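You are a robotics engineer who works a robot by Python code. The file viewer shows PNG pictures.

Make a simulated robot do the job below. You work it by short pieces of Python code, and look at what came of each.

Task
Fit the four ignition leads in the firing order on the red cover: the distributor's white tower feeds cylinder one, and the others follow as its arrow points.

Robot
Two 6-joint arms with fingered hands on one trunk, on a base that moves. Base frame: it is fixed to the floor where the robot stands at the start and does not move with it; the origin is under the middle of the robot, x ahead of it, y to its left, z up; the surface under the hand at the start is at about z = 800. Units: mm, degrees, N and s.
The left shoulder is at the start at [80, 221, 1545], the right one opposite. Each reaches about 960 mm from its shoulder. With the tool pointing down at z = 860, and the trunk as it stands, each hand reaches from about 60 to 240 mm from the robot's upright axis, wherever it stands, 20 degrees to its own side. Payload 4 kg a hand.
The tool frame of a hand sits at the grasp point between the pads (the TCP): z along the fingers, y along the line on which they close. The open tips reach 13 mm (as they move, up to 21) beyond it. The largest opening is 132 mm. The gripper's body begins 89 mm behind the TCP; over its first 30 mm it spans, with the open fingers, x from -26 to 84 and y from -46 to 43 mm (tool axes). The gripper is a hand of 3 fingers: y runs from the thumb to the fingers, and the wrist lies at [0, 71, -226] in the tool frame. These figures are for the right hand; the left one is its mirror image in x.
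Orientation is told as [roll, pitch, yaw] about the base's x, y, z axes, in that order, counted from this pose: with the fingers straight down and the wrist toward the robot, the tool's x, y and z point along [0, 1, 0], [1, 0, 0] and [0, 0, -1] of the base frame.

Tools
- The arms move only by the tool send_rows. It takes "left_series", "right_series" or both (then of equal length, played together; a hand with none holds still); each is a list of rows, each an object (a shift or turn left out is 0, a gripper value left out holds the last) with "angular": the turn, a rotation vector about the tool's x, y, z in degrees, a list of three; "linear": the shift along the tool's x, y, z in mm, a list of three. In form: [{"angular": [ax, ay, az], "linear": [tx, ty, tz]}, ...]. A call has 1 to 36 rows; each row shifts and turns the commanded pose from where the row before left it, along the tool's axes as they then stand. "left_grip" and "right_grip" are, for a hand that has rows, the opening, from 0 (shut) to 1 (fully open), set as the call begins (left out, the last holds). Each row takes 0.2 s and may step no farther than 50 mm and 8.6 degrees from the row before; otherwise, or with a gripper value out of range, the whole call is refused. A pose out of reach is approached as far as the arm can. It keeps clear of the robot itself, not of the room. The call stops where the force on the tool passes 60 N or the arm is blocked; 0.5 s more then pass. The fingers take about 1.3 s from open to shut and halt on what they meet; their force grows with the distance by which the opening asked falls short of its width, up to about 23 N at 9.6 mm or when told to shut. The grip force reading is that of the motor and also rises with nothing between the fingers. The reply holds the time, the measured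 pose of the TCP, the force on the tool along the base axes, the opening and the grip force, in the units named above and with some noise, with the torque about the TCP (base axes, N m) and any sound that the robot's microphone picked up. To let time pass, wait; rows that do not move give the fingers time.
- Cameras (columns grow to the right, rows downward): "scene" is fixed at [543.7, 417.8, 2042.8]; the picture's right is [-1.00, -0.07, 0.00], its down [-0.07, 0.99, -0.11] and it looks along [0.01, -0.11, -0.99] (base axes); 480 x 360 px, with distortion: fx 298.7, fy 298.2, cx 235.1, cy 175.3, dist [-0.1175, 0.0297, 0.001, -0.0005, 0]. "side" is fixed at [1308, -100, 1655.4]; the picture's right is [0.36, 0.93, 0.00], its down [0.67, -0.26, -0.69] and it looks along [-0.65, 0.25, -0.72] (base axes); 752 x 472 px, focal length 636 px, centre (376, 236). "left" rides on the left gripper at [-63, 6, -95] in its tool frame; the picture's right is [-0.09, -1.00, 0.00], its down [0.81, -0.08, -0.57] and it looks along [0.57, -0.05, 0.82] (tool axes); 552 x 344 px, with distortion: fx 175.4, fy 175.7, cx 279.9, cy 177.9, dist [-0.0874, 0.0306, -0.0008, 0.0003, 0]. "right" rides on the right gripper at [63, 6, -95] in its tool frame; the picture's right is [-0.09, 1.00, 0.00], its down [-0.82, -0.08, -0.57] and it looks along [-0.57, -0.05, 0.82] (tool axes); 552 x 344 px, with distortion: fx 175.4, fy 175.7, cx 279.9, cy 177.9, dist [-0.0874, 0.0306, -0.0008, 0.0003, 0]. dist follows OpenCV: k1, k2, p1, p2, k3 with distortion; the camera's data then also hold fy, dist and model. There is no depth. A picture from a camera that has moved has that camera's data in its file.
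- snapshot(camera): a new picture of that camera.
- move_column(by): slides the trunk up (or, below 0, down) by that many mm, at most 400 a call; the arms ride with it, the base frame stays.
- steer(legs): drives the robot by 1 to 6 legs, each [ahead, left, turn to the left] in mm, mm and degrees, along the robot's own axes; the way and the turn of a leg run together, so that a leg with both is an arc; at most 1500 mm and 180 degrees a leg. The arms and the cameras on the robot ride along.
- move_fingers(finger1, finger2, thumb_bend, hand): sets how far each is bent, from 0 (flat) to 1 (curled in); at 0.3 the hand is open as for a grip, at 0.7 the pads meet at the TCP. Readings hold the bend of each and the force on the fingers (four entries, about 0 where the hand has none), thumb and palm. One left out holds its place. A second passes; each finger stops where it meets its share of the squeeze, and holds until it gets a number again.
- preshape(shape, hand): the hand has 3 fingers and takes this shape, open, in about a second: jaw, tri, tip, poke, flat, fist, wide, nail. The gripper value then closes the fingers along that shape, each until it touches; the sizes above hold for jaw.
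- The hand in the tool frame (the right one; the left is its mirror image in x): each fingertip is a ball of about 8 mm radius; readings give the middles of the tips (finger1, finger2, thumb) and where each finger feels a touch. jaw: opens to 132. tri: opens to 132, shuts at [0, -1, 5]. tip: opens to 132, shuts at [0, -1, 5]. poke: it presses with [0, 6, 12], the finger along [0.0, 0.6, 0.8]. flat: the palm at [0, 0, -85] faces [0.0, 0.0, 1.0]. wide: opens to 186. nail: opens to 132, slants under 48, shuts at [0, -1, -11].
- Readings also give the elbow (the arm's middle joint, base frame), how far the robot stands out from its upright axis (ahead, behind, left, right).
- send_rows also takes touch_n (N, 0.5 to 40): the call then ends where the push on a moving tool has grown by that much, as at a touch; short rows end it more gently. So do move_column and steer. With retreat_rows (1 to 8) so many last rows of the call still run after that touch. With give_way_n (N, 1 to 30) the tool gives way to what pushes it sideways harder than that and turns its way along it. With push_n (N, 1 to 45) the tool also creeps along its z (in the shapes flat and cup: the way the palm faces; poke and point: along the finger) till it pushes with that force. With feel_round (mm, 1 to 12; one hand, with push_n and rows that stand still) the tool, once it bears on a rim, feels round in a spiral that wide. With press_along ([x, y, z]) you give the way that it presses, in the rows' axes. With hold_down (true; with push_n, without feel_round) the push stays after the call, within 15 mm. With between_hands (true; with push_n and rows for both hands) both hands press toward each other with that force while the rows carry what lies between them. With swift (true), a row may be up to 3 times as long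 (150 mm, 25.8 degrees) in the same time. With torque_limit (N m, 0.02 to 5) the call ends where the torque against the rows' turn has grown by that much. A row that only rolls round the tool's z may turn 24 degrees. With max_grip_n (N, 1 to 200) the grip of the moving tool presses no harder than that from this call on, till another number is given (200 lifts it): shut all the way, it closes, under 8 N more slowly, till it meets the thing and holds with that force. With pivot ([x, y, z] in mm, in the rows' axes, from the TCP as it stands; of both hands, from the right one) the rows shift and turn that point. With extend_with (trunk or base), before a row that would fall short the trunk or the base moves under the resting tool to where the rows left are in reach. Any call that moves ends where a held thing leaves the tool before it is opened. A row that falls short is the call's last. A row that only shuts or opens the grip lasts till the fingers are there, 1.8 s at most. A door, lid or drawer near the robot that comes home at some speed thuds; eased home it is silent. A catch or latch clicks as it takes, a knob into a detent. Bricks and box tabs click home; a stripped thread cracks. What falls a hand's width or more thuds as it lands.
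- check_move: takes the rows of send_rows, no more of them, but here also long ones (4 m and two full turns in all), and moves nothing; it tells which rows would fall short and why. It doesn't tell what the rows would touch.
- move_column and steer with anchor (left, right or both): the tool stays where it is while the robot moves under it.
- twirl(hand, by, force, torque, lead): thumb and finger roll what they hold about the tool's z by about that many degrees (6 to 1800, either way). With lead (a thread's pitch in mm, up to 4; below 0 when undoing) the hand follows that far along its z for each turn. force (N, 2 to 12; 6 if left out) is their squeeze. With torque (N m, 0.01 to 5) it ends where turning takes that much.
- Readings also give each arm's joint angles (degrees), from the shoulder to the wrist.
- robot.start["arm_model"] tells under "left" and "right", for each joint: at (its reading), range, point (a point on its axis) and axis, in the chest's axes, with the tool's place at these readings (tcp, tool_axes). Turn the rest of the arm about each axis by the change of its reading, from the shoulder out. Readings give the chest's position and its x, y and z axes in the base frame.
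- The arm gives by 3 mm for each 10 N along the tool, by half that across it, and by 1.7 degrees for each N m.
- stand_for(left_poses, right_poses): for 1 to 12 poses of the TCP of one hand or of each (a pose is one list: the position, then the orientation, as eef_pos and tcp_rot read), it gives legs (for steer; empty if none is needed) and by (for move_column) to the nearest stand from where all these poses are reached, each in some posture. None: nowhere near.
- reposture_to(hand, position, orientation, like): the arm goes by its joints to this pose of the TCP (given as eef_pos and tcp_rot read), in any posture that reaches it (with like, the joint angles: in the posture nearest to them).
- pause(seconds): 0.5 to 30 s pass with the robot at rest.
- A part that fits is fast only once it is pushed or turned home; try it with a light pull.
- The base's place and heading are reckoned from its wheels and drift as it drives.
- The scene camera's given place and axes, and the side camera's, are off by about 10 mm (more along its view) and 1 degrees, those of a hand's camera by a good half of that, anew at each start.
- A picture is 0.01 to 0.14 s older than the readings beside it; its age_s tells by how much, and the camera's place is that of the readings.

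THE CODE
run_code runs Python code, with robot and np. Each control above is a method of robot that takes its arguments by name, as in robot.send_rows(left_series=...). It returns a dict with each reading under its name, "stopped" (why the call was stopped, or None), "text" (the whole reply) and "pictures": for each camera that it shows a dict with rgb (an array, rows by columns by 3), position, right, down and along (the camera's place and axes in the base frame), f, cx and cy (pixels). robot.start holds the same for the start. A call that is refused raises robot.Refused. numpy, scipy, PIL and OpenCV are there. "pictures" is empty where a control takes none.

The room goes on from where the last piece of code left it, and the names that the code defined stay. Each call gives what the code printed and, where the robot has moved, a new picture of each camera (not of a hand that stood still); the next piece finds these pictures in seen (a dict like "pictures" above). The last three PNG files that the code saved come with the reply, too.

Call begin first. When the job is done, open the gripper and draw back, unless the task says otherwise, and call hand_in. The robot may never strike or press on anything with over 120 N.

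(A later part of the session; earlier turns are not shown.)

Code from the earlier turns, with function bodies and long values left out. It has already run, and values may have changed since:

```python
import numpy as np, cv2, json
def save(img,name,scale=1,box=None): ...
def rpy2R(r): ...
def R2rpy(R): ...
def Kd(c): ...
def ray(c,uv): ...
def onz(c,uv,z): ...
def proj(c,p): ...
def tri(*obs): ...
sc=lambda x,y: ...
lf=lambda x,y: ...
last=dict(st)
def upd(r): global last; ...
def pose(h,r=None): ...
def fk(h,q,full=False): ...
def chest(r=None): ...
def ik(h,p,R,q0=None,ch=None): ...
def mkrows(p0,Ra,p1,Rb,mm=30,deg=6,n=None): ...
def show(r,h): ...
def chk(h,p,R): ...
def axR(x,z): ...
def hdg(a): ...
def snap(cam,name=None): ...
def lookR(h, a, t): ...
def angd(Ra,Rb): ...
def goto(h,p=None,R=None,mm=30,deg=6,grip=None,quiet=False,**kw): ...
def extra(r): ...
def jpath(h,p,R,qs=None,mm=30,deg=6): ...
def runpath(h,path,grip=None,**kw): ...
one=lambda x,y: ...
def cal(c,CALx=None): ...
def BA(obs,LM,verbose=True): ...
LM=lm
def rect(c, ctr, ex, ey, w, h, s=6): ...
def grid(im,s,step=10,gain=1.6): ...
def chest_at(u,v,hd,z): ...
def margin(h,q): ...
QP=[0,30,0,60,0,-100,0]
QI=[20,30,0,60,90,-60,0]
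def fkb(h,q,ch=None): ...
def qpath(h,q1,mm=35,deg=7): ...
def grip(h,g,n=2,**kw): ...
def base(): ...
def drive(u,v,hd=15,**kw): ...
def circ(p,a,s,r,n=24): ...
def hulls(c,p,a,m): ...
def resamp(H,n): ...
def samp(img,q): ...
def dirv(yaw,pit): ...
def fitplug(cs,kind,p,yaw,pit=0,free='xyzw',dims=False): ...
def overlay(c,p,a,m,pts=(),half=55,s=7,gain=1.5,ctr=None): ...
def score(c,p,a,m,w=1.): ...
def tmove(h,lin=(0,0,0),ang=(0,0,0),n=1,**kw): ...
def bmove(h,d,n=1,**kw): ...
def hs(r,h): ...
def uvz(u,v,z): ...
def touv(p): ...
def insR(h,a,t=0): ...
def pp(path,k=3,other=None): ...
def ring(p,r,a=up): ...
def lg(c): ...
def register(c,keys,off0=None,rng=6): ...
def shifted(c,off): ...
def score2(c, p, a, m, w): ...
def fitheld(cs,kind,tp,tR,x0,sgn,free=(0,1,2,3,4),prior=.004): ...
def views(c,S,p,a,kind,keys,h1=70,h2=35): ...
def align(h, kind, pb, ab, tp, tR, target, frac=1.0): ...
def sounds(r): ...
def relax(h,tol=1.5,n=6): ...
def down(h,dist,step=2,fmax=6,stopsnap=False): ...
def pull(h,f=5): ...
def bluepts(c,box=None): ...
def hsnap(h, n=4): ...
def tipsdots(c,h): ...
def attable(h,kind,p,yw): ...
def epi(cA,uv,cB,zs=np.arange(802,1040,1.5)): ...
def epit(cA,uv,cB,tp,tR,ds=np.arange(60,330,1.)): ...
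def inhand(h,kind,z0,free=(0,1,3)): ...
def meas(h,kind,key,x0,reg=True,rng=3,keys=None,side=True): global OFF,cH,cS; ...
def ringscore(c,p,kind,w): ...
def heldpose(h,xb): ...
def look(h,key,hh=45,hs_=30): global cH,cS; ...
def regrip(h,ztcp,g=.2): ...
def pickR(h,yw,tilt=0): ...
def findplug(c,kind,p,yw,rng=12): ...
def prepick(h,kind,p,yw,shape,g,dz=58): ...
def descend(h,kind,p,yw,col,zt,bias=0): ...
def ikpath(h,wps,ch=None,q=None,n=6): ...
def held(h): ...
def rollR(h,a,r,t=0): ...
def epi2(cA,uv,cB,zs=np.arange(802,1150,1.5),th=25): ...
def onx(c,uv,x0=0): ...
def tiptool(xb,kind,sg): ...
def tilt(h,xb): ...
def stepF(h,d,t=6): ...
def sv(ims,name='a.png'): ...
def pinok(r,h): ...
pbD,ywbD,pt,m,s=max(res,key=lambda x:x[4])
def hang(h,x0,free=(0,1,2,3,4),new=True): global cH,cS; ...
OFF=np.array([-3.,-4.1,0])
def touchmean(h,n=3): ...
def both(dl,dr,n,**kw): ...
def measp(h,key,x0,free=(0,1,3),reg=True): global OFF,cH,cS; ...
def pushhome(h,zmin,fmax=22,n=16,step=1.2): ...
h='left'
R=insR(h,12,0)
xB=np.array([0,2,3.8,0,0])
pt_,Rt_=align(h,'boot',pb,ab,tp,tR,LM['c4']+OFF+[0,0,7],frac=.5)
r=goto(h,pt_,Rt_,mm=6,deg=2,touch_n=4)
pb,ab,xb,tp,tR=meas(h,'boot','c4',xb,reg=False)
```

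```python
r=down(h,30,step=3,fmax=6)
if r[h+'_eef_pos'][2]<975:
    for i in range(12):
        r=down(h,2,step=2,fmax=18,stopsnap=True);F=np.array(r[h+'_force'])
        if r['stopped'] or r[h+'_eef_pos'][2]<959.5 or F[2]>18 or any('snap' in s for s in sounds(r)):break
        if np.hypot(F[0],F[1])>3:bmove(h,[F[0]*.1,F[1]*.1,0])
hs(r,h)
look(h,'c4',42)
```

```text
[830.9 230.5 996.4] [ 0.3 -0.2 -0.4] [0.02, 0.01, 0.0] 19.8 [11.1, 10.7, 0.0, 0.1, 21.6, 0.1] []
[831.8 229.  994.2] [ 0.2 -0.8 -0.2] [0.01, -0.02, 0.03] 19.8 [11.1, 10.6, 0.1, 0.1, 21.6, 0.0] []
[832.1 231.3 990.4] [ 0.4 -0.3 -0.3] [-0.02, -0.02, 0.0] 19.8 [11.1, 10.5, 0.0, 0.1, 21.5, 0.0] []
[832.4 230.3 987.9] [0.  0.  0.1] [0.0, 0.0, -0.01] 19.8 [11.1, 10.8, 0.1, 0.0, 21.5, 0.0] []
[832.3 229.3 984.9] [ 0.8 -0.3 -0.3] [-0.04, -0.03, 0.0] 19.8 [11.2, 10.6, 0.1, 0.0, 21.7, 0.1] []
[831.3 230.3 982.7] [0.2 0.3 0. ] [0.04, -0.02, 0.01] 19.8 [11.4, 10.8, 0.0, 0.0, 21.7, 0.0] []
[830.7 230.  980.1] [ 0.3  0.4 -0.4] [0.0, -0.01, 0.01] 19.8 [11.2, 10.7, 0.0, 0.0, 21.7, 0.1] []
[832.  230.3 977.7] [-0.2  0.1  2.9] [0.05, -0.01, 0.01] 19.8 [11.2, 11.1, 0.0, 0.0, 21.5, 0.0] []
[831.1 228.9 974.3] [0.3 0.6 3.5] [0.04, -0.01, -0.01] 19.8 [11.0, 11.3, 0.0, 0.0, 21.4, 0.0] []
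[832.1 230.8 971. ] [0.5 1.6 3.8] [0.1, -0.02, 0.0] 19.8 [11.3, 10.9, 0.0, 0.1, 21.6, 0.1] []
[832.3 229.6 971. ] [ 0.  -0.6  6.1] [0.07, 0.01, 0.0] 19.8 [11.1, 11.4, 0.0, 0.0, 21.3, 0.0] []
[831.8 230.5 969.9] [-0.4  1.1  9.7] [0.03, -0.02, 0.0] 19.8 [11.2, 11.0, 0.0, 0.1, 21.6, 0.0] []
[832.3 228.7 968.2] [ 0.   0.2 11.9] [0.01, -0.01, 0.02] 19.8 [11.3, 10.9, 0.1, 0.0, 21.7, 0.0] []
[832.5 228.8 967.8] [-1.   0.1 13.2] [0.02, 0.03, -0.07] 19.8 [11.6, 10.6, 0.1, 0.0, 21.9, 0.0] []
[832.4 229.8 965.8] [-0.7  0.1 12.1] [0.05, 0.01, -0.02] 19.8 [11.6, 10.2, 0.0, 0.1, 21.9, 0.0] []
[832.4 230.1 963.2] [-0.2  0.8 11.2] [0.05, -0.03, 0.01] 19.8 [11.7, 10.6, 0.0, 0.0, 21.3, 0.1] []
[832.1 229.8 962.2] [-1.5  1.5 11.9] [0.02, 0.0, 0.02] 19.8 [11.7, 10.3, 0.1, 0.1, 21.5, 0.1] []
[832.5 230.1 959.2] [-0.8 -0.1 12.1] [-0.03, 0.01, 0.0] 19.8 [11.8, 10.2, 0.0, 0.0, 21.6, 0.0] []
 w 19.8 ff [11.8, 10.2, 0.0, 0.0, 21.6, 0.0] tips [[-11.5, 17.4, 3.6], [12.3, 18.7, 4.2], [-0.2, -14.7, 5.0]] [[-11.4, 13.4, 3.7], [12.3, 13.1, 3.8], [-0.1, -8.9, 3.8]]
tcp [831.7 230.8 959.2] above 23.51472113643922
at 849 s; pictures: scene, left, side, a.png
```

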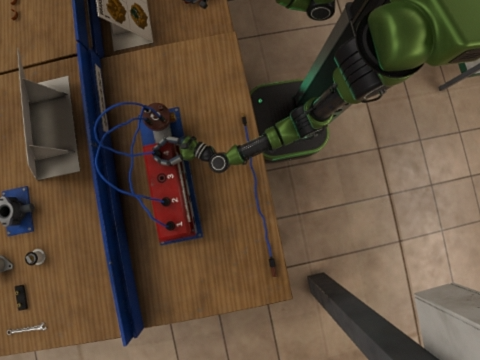

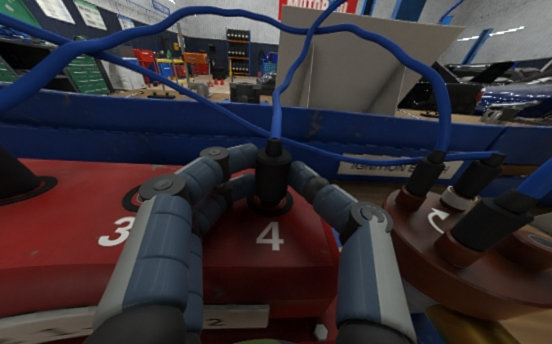

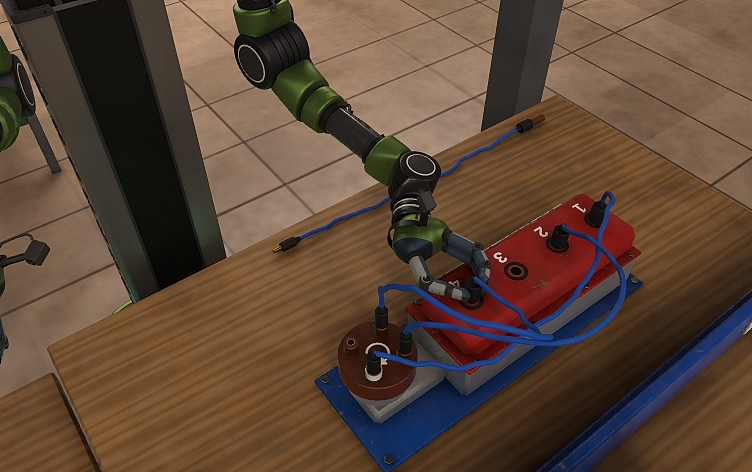

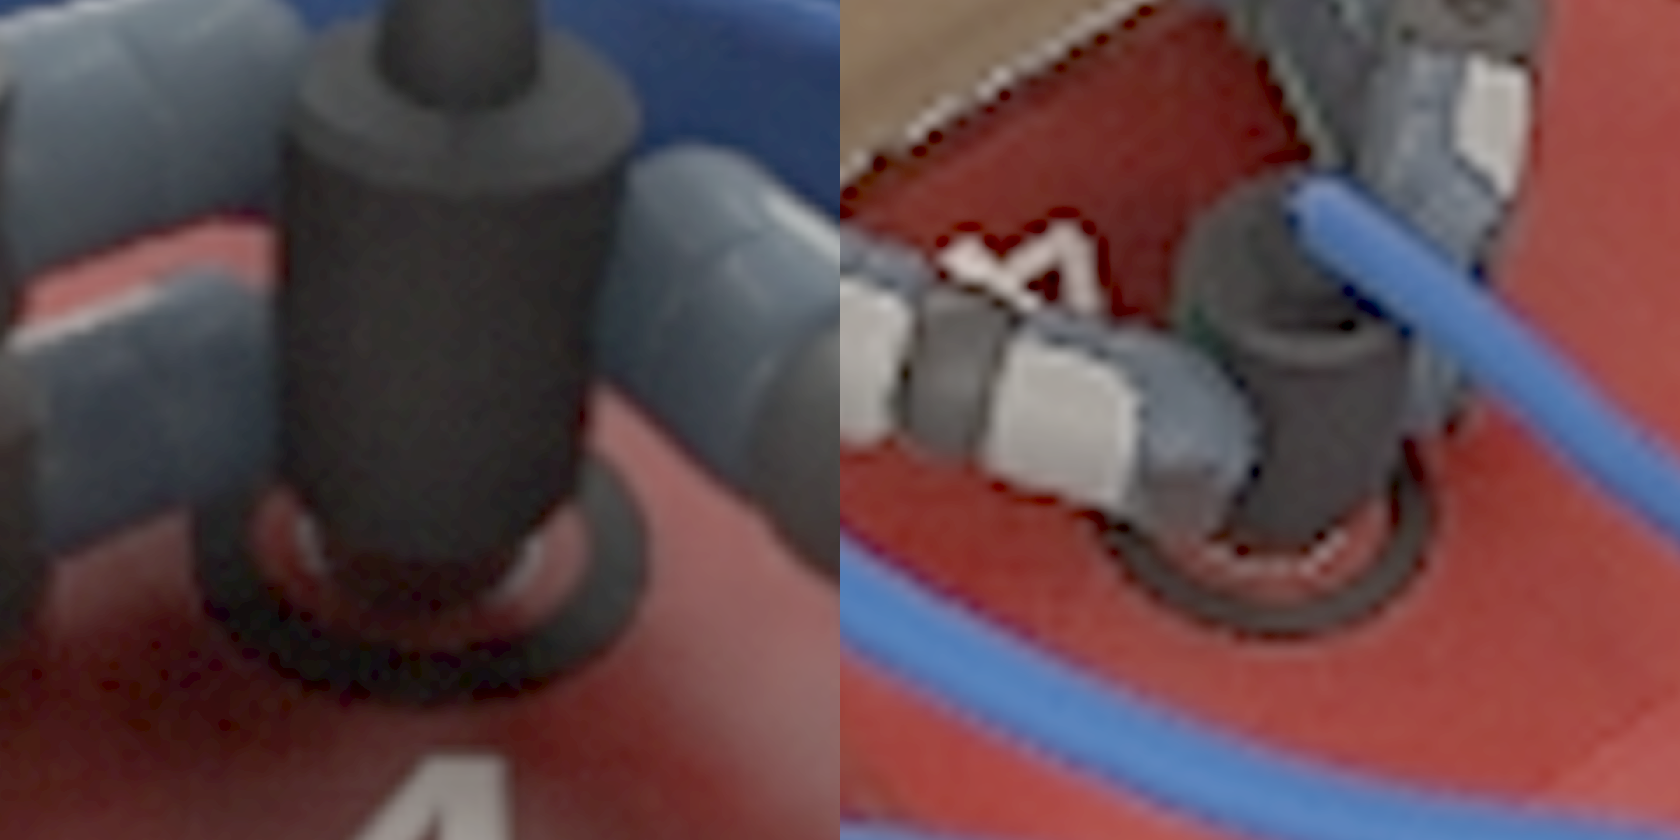

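```python
r=regrip(h,963.5,g=.23)
ok=pushhome(h,955,fmax=23,n=16,step=1.3);print(ok)
hs(last,h)
look(h,'c4',42)
```

```text
left pos [832.3 229.9 963.8] rot [-89.7  -0.4 102.3] F [1.5 1.7 0. ] w 18.8 ff 23.2 q [ 13.2   0.7   0.   78.7  97.1 -54.8 -12.9] stop None
 w 18.8 ff [10.7, 12.1, 0.0, 0.0, 21.2, 0.0] tips [[-12.0, 17.1, 5.3], [12.7, 17.0, 5.5], [-0.3, -15.9, 2.8]] [[-11.2, 11.4, 5.1], [12.0, 12.6, 4.6], [0.3, -11.2, 3.1]]
[832.3 229.8 963.7] [-0.1  2.   1.8] [0.05, -0.01, 0.1] 18.7 [11.2, 12.1, 0.1, 0.1, 21.2, 0.1] []
[832.8 230.2 964.3] [-0.1  2.2  4.2] [0.03, -0.02, 0.09] 18.8 [11.4, 12.4, 0.1, 0.0, 21.3, 0.1] []
[832.9 230.1 964.1] [-0.9  1.5  6.5] [0.02, -0.06, 0.08] 18.8 [11.6, 12.6, 0.1, 0.0, 21.2, 0.0] []
[832.7 230.  963.8] [ 1.   3.5 10.3] [0.04, -0.04, 0.07] 18.8 [11.7, 12.5, 0.0, 0.0, 21.3, 0.0] []
[832.  230.7 963.1] [ 1.2  2.5 12.1] [0.02, -0.08, 0.04] 18.8 [11.6, 12.2, 0.0, 0.0, 21.4, 0.0] []
[831.6 230.8 960.7] [ 0.5  1.3 13. ] [0.02, -0.01, 0.01] 19.0 [11.8, 12.3, 0.0, 0.0, 22.6, 0.0] []
[831.5 231.3 961.3] [ 0.3  2.7 13. ] [0.02, -0.05, -0.04] 19.1 [11.6, 12.5, 0.0, 0.1, 21.7, 0.1] []
[832.1 230.4 960.2] [ 1.   2.2 14. ] [0.02, -0.02, 0.02] 19.1 [11.5, 12.7, 0.1, 0.0, 21.5, 0.1] []
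[831.8 231.5 956.8] [-0.1  3.3 14. ] [0.05, -0.05, 0.03] 19.1 [11.5, 12.6, 0.0, 0.0, 21.4, 0.1] []
snap
True
 w 19.1 ff [11.3, 12.4, 0.0, 0.1, 22.1, 0.0] tips [[-12.0, 17.1, 5.3], [12.7, 17.0, 5.5], [-0.3, -15.9, 2.8]] [[-11.0, 12.4, 5.2], [12.2, 12.0, 5.5], [-0.3, -11.3, 3.1]]
tcp [832.6 231.7 956.6] above 20.934145868626615
at 864 s; pictures: scene, side, a.png
```

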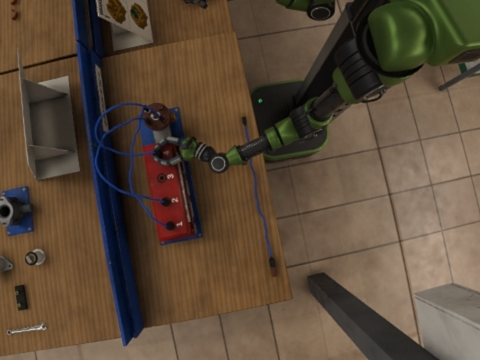

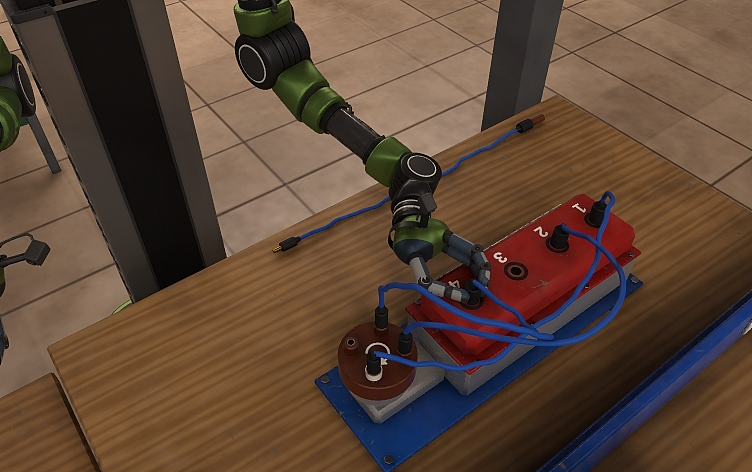

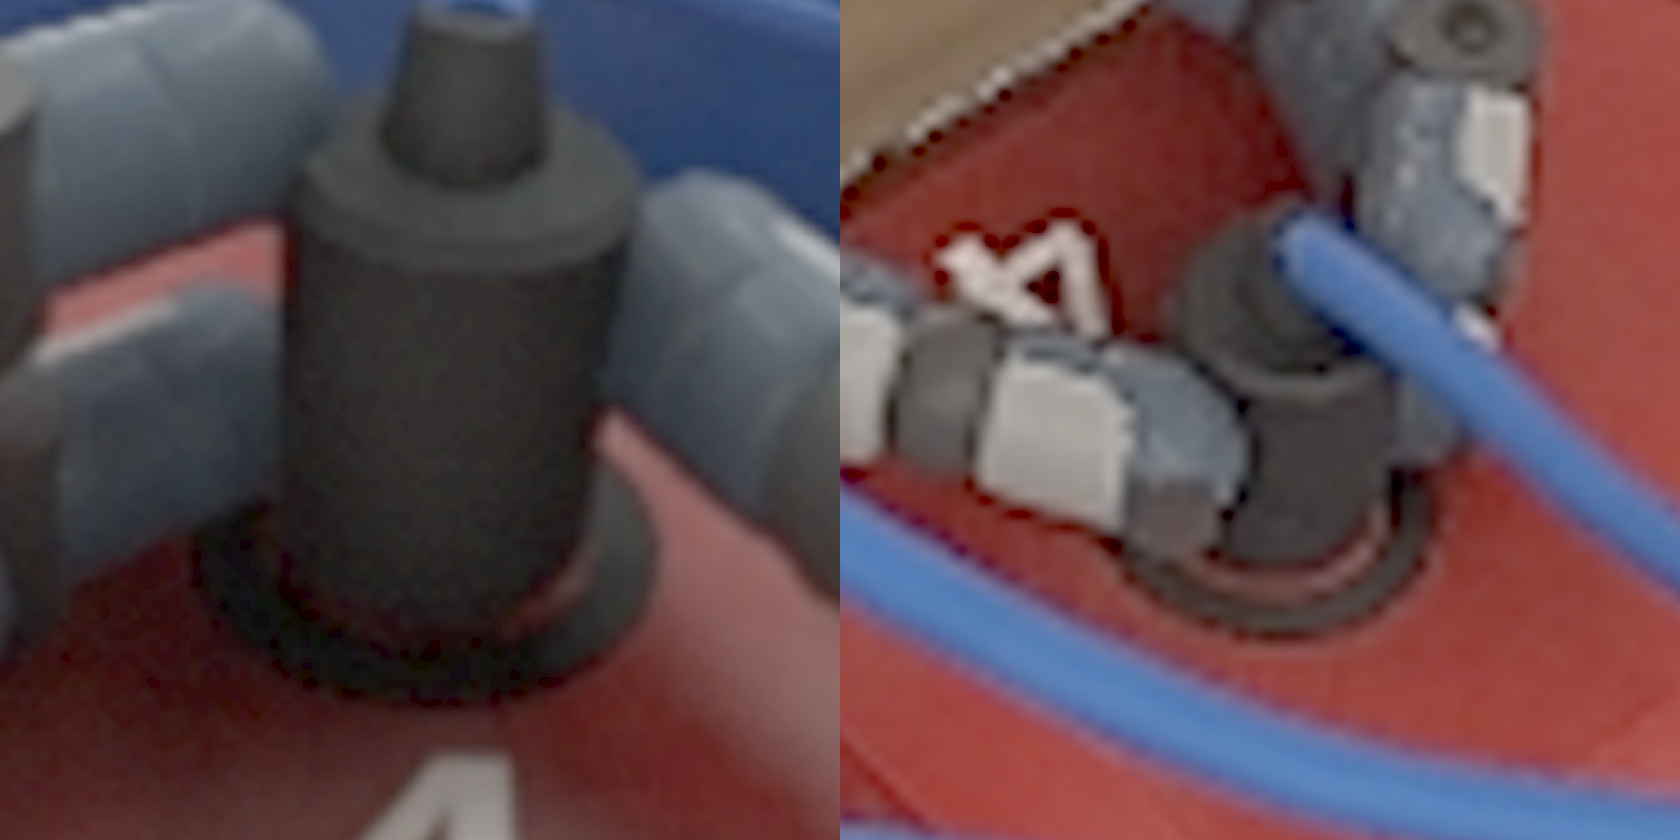

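```python
r=down(h,3,step=1,fmax=18)
r=relax(h);r=pull(h,5);r=relax(h)
r=grip(h,.3,4)
r=bmove(h,[0,0,8],n=2)
r=tmove(h,[0,0,-45],n=5,touch_n=5);show(r,h)
r=bmove(h,[0,0,35],n=3)
look(h,'c4',60,42)
r=goto(h,uvz(730,30,1050),insR(h,12,0),mm=25)
r=upd(robot.move_column(by=float(1585-chest()[0][2])))
path=qpath(h,[5,-20,0,135,0,-80,0]);pp(path,4)
r=runpath(h,path)
for bu in (60,90,120):
    ch=chest_at(bu,270,13.5,1583);q,e=ik(h,pbD+[0,0,3],pickR(h,ywbD),QP,ch);q2,e2=ik(h,pbD+[0,0,50],pickR(h,ywbD,6),QP,ch);print(bu,q,e,margin(h,q),margin(h,q2))
```

```text
[832.6 231.  956.7] [ 0.   1.1 12.7] [0.05, -0.01, 0.01] 19.1 [11.4, 12.6, 0.0, 0.1, 22.3, 0.0] []
[832.6 231.  956.7] [ 0.   0.7 13.1] [0.08, -0.02, 0.01] 19.1 [11.3, 12.6, 0.0, 0.1, 22.4, 0.0] []
[832.6 231.1 956.6] [ 0.3  1.  13.3] [0.02, -0.03, 0.0] 19.1 [11.3, 12.5, 0.1, 0.0, 22.2, 0.0] []
pull [833.  231.1 956.9] [-0.8  1.3 -3.4] ['left_mean force: [0.24, 1.11, -2.13]', 'right_mean force: [0.15, -0.12, -0.15]']
pull [833.1 231.3 957.3] [ 0.4  1.5 -6.3] ['left_mean force: [-0.79, 0.53, -5.78]', 'right_mean force: [0.25, 0.08, 0.43]']
left pos [789.8 223.9 966.4] rot [-89.6  -0.2 102. ] F [-0.2  0.1 -0.5] w 41.3 ff 0.0 q [ 15.5  -5.6   0.   85.8  95.9 -57.  -11.4] stop None
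tcp [789.2 224.3 999.6] above 63.91635049916033
left pos [ 697.3  216.8 1052. ] rot [-89.9   0.2 102.1] F [-0.3 -0.7  0.1] w 41.3 ff 0.2 q [ 24.2 -20.    0.  112.4  88.9 -65.3   3. ] stop None
  uvz [ 730.9   29.5 1194.9] x [  -0.4   -0.6 -100. ] z [97.8 20.8 -0.5] 
  uvz [ 725.3   -7.6 1180.8] x [-13.8  41.6 -89.9] z [ 98.9  10.7 -10.3] 
  uvz [ 717.2   -9.8 1172.1] x [-21.7  76.4 -60.7] z [ 97.2  10.9 -20.9] 
  uvz [ 709.1   20.4 1187.9] x [-27.9  94.3 -18.2] z [ 93.7  22.7 -26.4] 
  uvz [ 704.7   38.9 1204.7] x [-31.   95.1   0. ] z [ 91.9  30.  -25.6] 
left pos [ 670.2  219.7 1203.9] rot [ -0.5 -75.6  18.3] F [-0.4  0.5 -0.5] w 41.3 ff 0.1 q [  5.1 -21.    0.  135.9   0.4 -79.2  -0.3] stop None
60 [  4.4  19.6   0.   40.1  -2.4 -99.9  -3.3] 2.7371155041901675e-13 15.108408726781036 6.278209316009395
90 [   4.6   12.8    0.    50.4   -2.6 -103.3   -3.6] 1.0601123702991003e-13 11.677114342891997 5.0301194164210585
120 [   4.9    7.     0.    58.2   -2.8 -105.3   -3.9] 1.751959055685125e-13 9.658920566766128 4.33478765492174
at 895 s; pictures: scene, right, left, side, a.png
```

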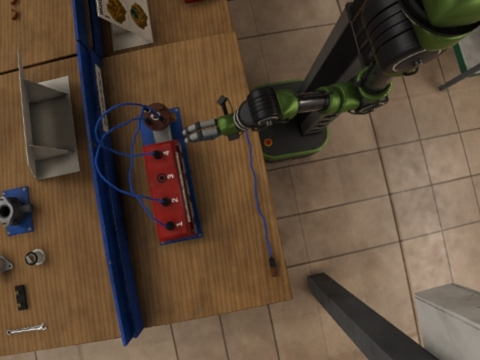

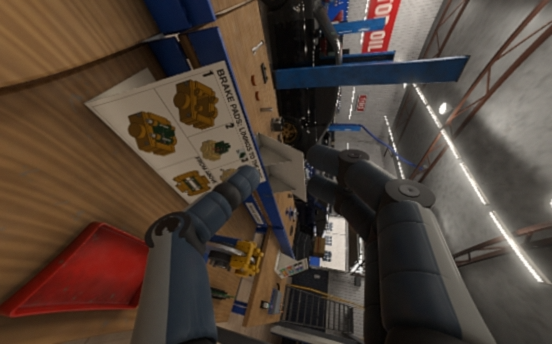

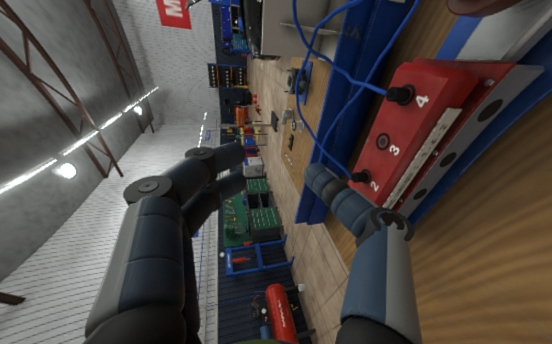

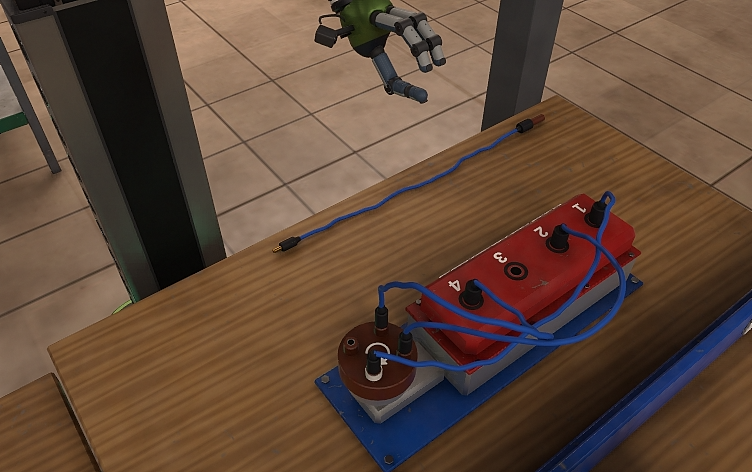

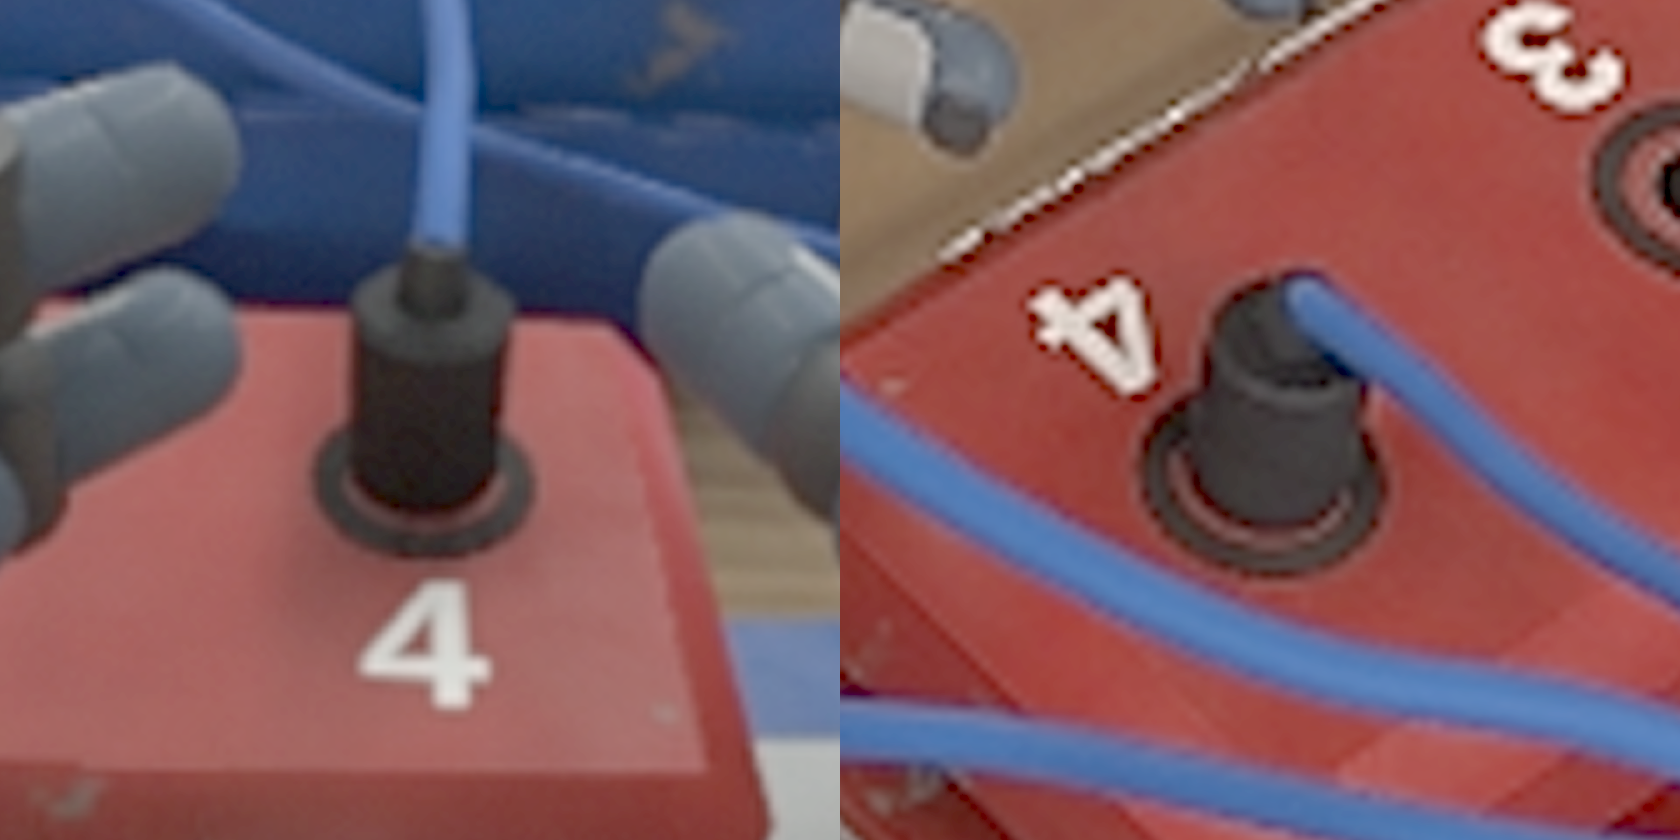

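```python
r=drive(100,270,hd=15)
p,yw=prepick(h,'boot',pbD+OFF,ywbD,'jaw',.33,dz=46)
```

```text
base [ 29.2 277.8  14.6] uv 100 261 None []
[ 0.  -6.  14.2] [   3.9    3.8    0.    71.1   -2.5 -109.    -4.4] 2.157446232628755e-13
  uvz [ 608.3  517.4 1205. ] x [-33.1  94.4  -0.3] z [ 91.4  32.  -24.9] 
  uvz [ 615.2  517.  1135.3] x [-32.2  94.7   0.7] z [ 86.3  29.6 -40.9] 
  uvz [ 613.4  516.  1064.2] x [-31.   95.1   1.4] z [ 77.7  26.2 -57.2] 
  uvz [600.9 514.3 993.4] x [-29.3  95.6   1.9] z [ 64.7  21.3 -73.3] 
  uvz [574.1 511.7 925.7] x [-27.3  96.2   1.7] z [ 45.7  14.5 -87.8] 
  uvz [530.4 508.2 869.7] x [-25.2  96.8   0.6] z [ 19.8   5.8 -97.8] 
  uvz [512.7 506.9 856.3] x [-24.6  96.9  -0. ] z [ 10.1   2.6 -99.5] 
left pos [364.8 619.4 856.5] rot [ 0.2 -6.1 14.2] F [ 0.8  0.1 -0.2] w 43.9 ff 0.0 q [   3.6    2.6    0.    72.9   -2.5 -109.3   -4. ] stop None
found [371.1 629.8 811. ] [521.5 512.3 811. ] 102.87399726940242 0.6470671574663167
at 904 s; pictures: scene, right, left, side, a.png
```

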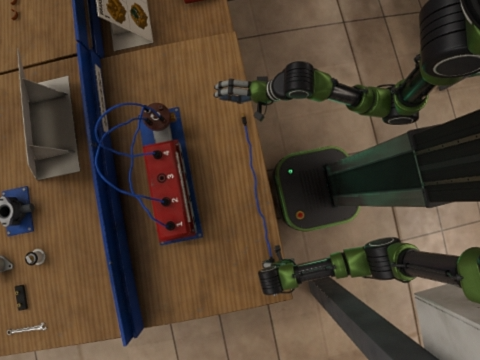

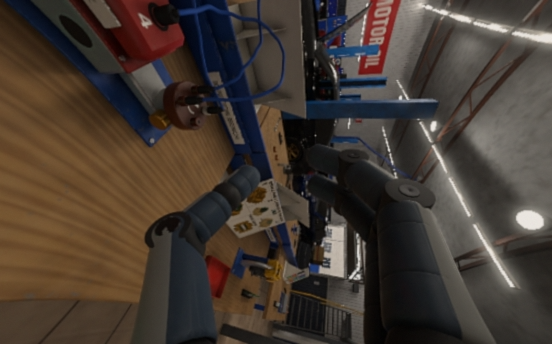

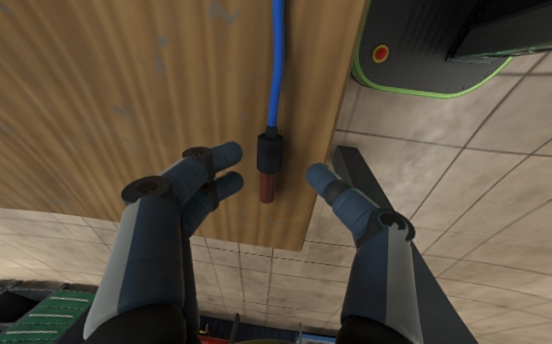

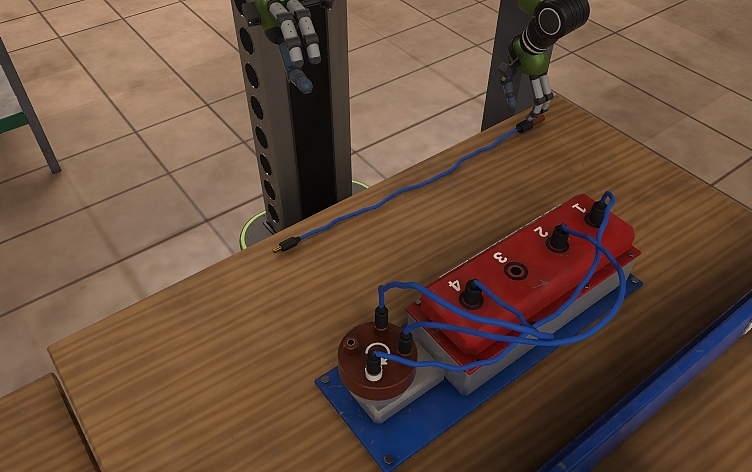

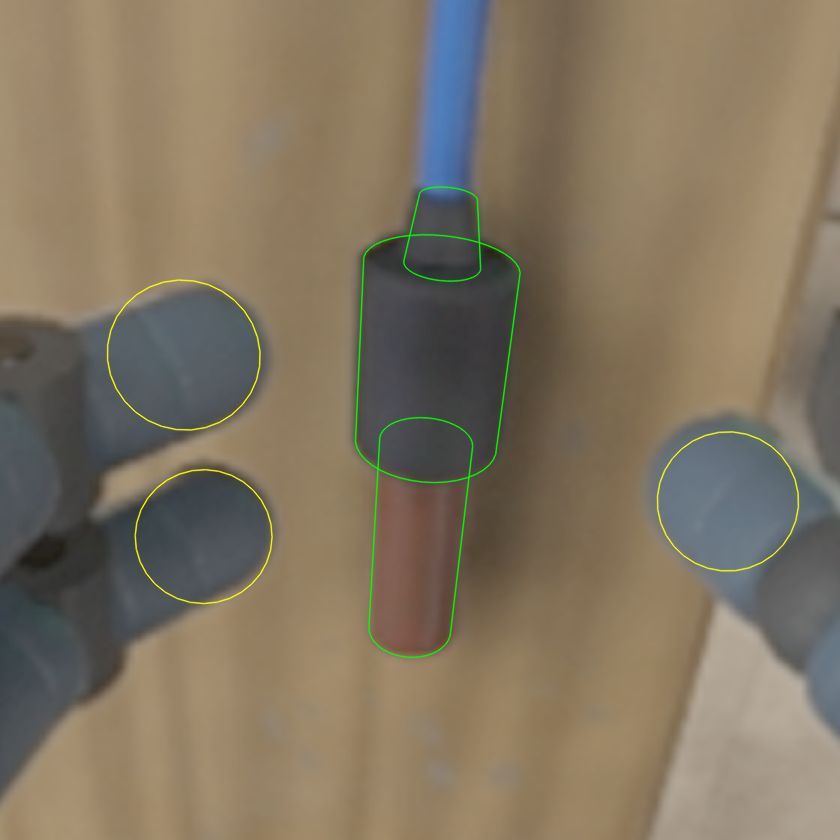

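```python
p4,yw4=descend(h,'boot',p,yw,0,814.5)
```

```text
left pos [371.4 629.6 836.7] rot [-0.2  0.2 13.1] F [-0.8 -0.2  0.8] w 43.9 ff 0.1 q [   4.3   10.9    0.    57.5   -3.9 -108.3   -5.7] stop None
[370.5 628.8 811. ] 103.62072127919376 0.6109032669828592
left pos [370.7 629.5 822.6] rot [-0.2  0.  13.5] F [0.3 0.2 0.2] w 43.9 ff 0.0 q [   4.4   12.     0.    53.5   -3.6 -105.2   -5.3] stop None
left pos [371.2 630.4 815.9] rot [-0.2  0.  13.5] F [-0.3 -0.9 -0.4] w 44.1 ff 0.0 q [   4.4   13.1    0.    50.5   -3.5 -103.3   -5.1] stop stopped in row 9 (left hand): the force on the tool changed by as much as was asked; the commanded pose now lies on the row's line, as far along as the tool got
 w 44.1 ff [0.1, 0.1, 0.0, 0.0, 0.0, 0.0] tips [[-12.1, 30.2, 5.2], [11.6, 29.5, 4.4], [0.1, -31.2, 3.5]] None
plug [370.  630.5 811. ] 103.51882815895375 in tool [-0.2 -0.6  4.4] [100.   -0.   -0.3] tcp [370.6 630.8 815.4]
at 909 s; pictures: scene, left, side, a.png
```

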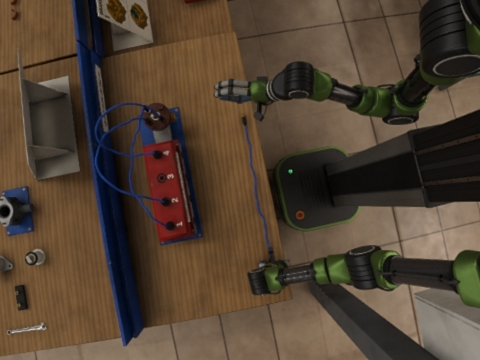

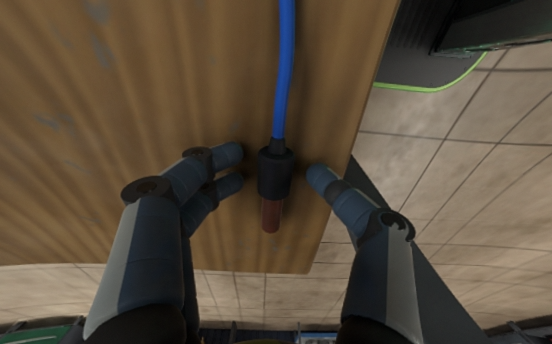

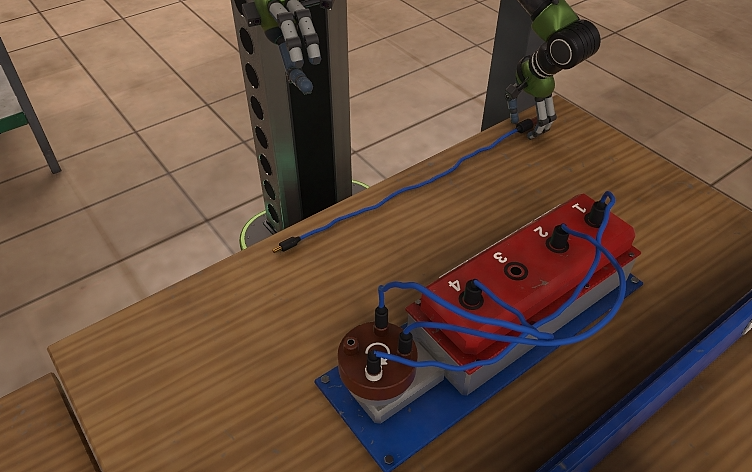

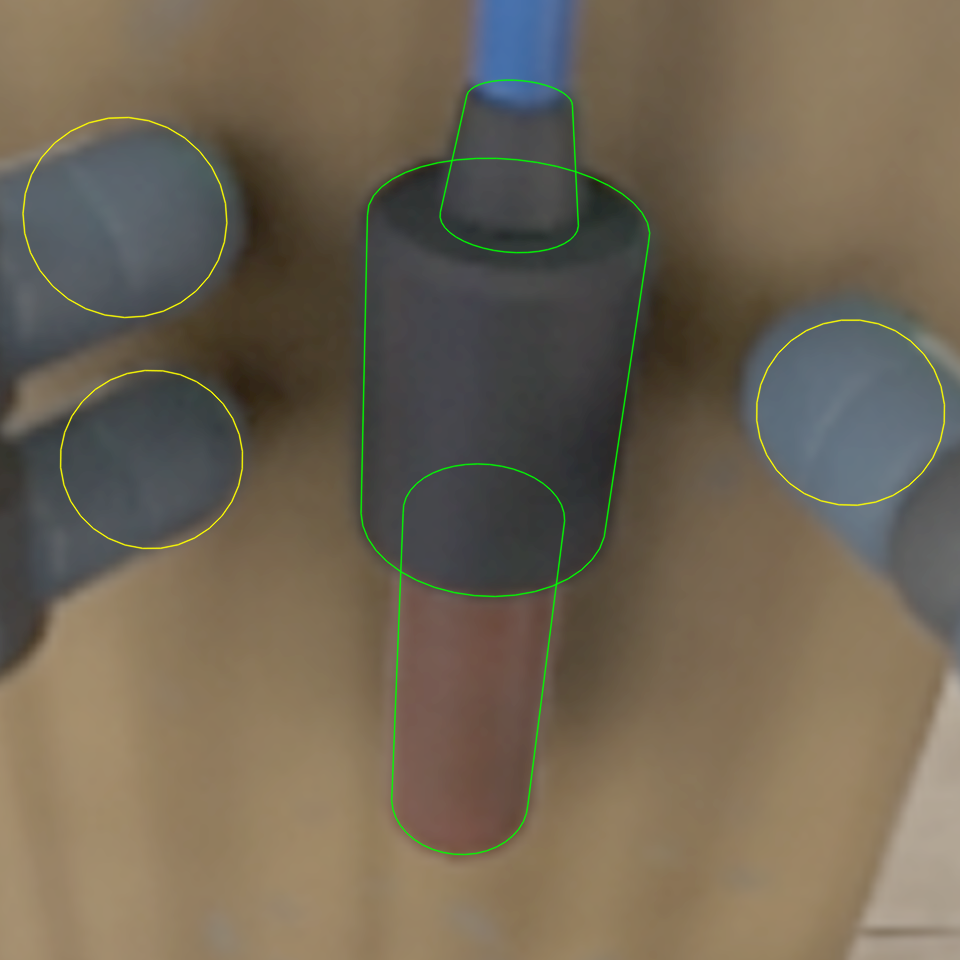

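```python
r=tmove(h,[-.3,0,-.3])
r=grip(h,0,6,max_grip_n=8);hs(r,h)
r=grip(h,0,3,max_grip_n=200);show(r,h);hs(r,h)
assert held(h)
def bootok(r,h):
    t=r.get(h+'_touch')
    return bool(t) and all(x is not None for x in t) and held(h) and max(x[2] for x in t)<7.5 and abs(t[0][2]-t[1][2])<4
WL=[pose(h),(uvz(530,512,840),rollR(h,14,0,82)),(uvz(570,510,885),rollR(h,16,0,50)),(uvz(610,490,970),rollR(h,15,0,22)),(uvz(620,420,1120),rollR(h,8,-10,8)),(uvz(630,320,1240),rollR(h,0,-20,2))]
ikpath(h,WL)
for p_,R_ in WL[1:]:
    r=goto(h,p_,R_,mm=16,deg=5);hs(r,h)
    if r['miss'] or not bootok(r,h) or np.linalg.norm(r[h+'_force'])>4:break
```

```text
w 20.3 ff [3.8, 2.8, 0.0, 0.0, 6.7, 0.0] tips [[-12.6, 18.1, 4.8], [12.2, 18.6, 5.5], [-0.6, -17.9, 4.3]] [[-10.5, 11.4, 2.9], [12.2, 13.7, 1.8], [0.2, -10.6, 2.9]]
left pos [370.9 630.3 816. ] rot [-0.2  0.  13.5] F [-0.2  1.   0.7] w 20.4 ff 22.3 q [   4.4   13.1    0.    50.5   -3.5 -103.3   -5.1] stop None
 w 20.4 ff [10.5, 9.7, 0.1, 0.0, 20.3, 0.1] tips [[-11.8, 17.9, 4.5], [12.0, 17.9, 5.0], [0.1, -14.6, 2.5]] [[-10.7, 13.4, 3.1], [12.0, 13.0, 2.7], [-0.5, -9.9, 0.6]]
[530. 512. 840.] [   4.5    6.4    0.    65.2   -2.8 -103.5   -5. ] margin 11 err 0.0 dq 3
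[570. 510. 885.] [  5.2  -9.5   0.   87.9   0.  -78.4  -3.8] margin 14 err 0.0 dq 6
[610. 490. 970.] [  2.  -18.1   0.   98.    1.  -52.   -2. ] margin 40 err 0.0 dq 5
[ 620.  420. 1120.] [-11.7 -22.7   0.  118.3 -12.1 -54.4   3.3] margin 29 err 0.0 dq 4
[ 630.  320. 1240.] [-28.7 -15.7   0.  128.9 -25.  -68.7   4. ] margin 18 err 0.0 dq 3
left pos [378.4 630.9 837.8] rot [ 0.4 -8.  13.9] F [-0.1 -0.6 -1. ] w 20.4 ff 22.8 q [   4.4    5.5    0.    66.5   -3.1 -103.7   -4.8] stop None
 w 20.4 ff [10.5, 9.3, 0.0, 0.0, 20.1, 0.1] tips [[-11.8, 17.9, 4.5], [12.0, 17.9, 5.0], [0.1, -14.6, 2.5]] [[-11.1, 13.0, 2.2], [11.9, 12.9, 2.1], [0.7, -9.9, 0.9]]
left pos [418.  639.6 886.4] rot [  0.2 -40.   15.9] F [1.  0.1 0.7] w 20.4 ff 23.6 q [  5.3 -10.2   0.   89.    0.  -78.8  -3.9] stop None
 w 20.4 ff [10.5, 9.7, 0.1, 0.1, 19.8, 0.0] tips [[-11.8, 17.9, 4.5], [12.4, 18.1, 4.1], [-0.5, -16.6, 2.7]] [[-10.9, 11.6, 2.3], [12.6, 13.3, 2.3], [0.0, -10.2, 0.8]]
left pos [463.9 632.4 971. ] rot [ -0.3 -68.   15.4] F [-0.4  0.3 -0.1] w 20.4 ff 22.7 q [  2.3 -18.4   0.   98.5   1.2 -52.2  -2.3] stop None
 w 20.4 ff [10.4, 9.6, 0.1, 0.0, 19.7, 0.0] tips [[-11.8, 17.9, 4.5], [12.0, 16.8, 3.7], [-0.5, -16.6, 2.7]] [[-10.4, 12.3, 2.8], [12.1, 13.8, 2.2], [-0.3, -9.8, 0.8]]
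left pos [ 489.9  565.7 1118.3] rot [ 50.7 -77.5 -43.6] F [ 0.  -0.3 -0.4] w 20.2 ff 22.7 q [-11.6 -23.6   0.  118.7 -11.7 -53.6   3. ] stop None
 w 20.2 ff [10.3, 9.4, 0.1, 0.0, 19.6, 0.0] tips [[-12.3, 16.1, 5.1], [12.0, 16.8, 3.7], [-0.5, -16.6, 2.7]] [[-11.2, 11.3, 2.6], [12.2, 11.5, 1.3], [-0.1, -9.9, 0.9]]
left pos [ 525.7  470.  1239. ] rot [ 84.1 -69.8 -84.7] F [-0.7 -0.2  0. ] w 19.9 ff 22.8 q [-29.2 -16.3   0.  129.6 -25.4 -68.7   4.2] stop None
 w 19.9 ff [9.9, 9.1, 0.1, 0.0, 19.2, 0.0] tips [[-11.8, 15.1, 4.8], [12.5, 15.7, 3.8], [-0.5, -16.6, 2.7]] [[-11.0, 9.7, 2.2], [11.1, 12.0, 0.5], [0.2, -9.9, 1.6]]
at 923 s; pictures: scene, left, side
```

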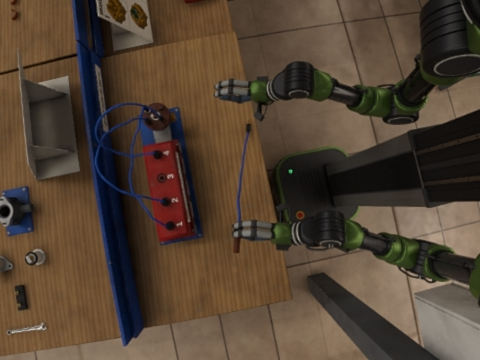

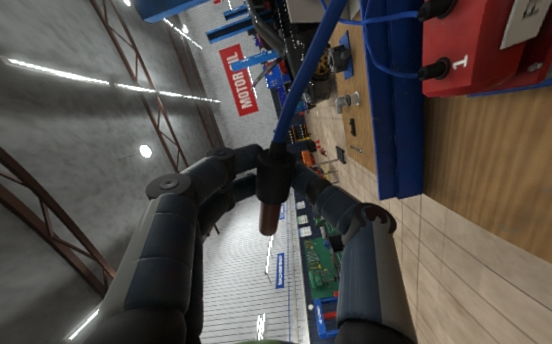

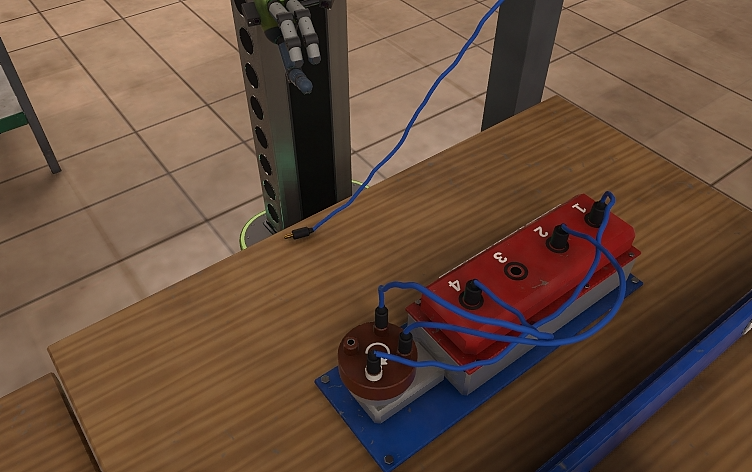

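```python
r=runpath('right',qpath('right',[28,-20,0,130,0,-80,0]),grip=.3)
WL=[pose(h),(uvz(680,215,1335),rollR(h,-10,-48,0)),(uvz(680,120,1400),rollR(h,-18,-72,0)),(uvz(660,70,1460),rollR(h,-22,-86,0)),(uvz(660,70,1600),rollR(h,-22,-90,0))]
ikpath(h,WL)
ch=chest_at(170,20,14,1440)
ikpath(h,[(uvz(730,-170,1600),rollR(h,-22,-90,0)),(uvz(770,-190,1620),rollR(h,-25,-90,-10)),(uvz(826,-165,1550),rollR(h,-25,-90,-10))],ch=ch,q=np.array([-40,50,0,110,0,-100,-90.]))
for hd in (35,45,55):
    q,e=ik('right',LM['t3']+[0,0,15],insR('right',hd,0),QI,ch);print(hd,q,e,margin('right',q))
for p_,R_ in WL[1:4]:
    r=goto(h,p_,R_,mm=12,deg=4);hs(r,h)
    if r['miss'] or not bootok(r,h) or np.linalg.norm(r[h+'_force'])>4:break
```

```text
right pos [ 575.3  -17.1 1153.4] rot [  0.3 -70.1 -13.7] F [-0.2 -0.1  0.1] w 39.5 ff 0.1 q [ 29.  -20.7   0.  130.1   0.7 -79.3  -1. ] stop None
[ 680.  215. 1335.] [-37.9   2.3   0.  123.8 -41.5 -75.  -18.9] margin 18 err 0.0 dq 4
[ 680.  120. 1400.] [-46.3  12.8   0.  117.9 -55.  -71.2 -36.7] margin 24 err 0.0 dq 3
[ 660.   70. 1460.] [-51.4  19.1   0.  117.4 -61.1 -68.8 -49.8] margin 29 err 0.0 dq 2
[ 660.   70. 1600.] [-51.4  35.7   0.  120.7 -57.1 -76.8 -70.3] margin 26 err 0.0 dq 4
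[ 770. -190. 1620.] [-47.8  55.4   0.  110.1 -51.7 -73.2 -72. ] margin 31 err 0.0 dq 55
[ 826. -165. 1550.] [-40.8  47.1   0.  108.9 -47.2 -65.3 -66. ] margin 37 err 0.0 dq 1
35 [ 14.4   6.1   0.   70.6  93.3 -75.7 -13.5] 6.019509069211926e-13 39.260042964590525
45 [ 17.3  12.3   0.   62.5  90.4 -88.3 -15. ] 5.50500181481703e-13 26.71278305770005
55 [ 18.9  20.1   0.   51.2  86.7 -99.3 -18.8] 7.27042633846412e-13 15.651934079971426
left pos [ 600.3  386.7 1336.1] rot [ 89.8 -42.2 -99.5] F [-0.3 -0.2 -1.5] w 19.9 ff 22.8 q [-38.5   2.    0.  124.7 -42.1 -75.9 -18.6] stop None
 w 19.9 ff [9.2, 8.7, 0.0, 0.1, 18.5, 0.0] tips [[-12.0, 13.7, 4.7], [11.6, 15.9, 3.6], [-0.5, -16.6, 2.7]] [[-11.4, 8.4, 2.1], [11.5, 11.3, 0.6], [0.1, -10.1, 1.2]]
left pos [ 626.   290.4 1399.1] rot [  90.4  -18.  -108.3] F [-0.3 -0.3 -1.2] w 19.9 ff 23.4 q [-47.   12.3   0.  118.3 -55.7 -71.  -36.1] stop None
 w 19.9 ff [9.1, 8.7, 0.0, 0.0, 18.3, 0.0] tips [[-12.0, 13.7, 4.7], [11.6, 15.9, 3.6], [-0.5, -16.6, 2.7]] [[-11.4, 9.3, 1.6], [12.0, 11.4, 1.8], [0.3, -10.1, 0.8]]
left pos [ 620.   237.3 1458.8] rot [  89.8   -4.  -112.1] F [-0.5 -0.5 -1.1] w 19.9 ff 22.9 q [-52.   18.8   0.  118.1 -61.5 -69.3 -50.1] stop None
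 w 19.9 ff [9.2, 8.6, 0.0, 0.0, 18.1, 0.0] tips [[-12.0, 13.7, 4.7], [11.6, 15.9, 3.6], [-0.5, -16.6, 2.7]] [[-10.2, 9.0, 2.1], [12.4, 10.9, 1.0], [0.1, -9.7, 1.3]]
at 934 s; pictures: scene, right, left, side
```

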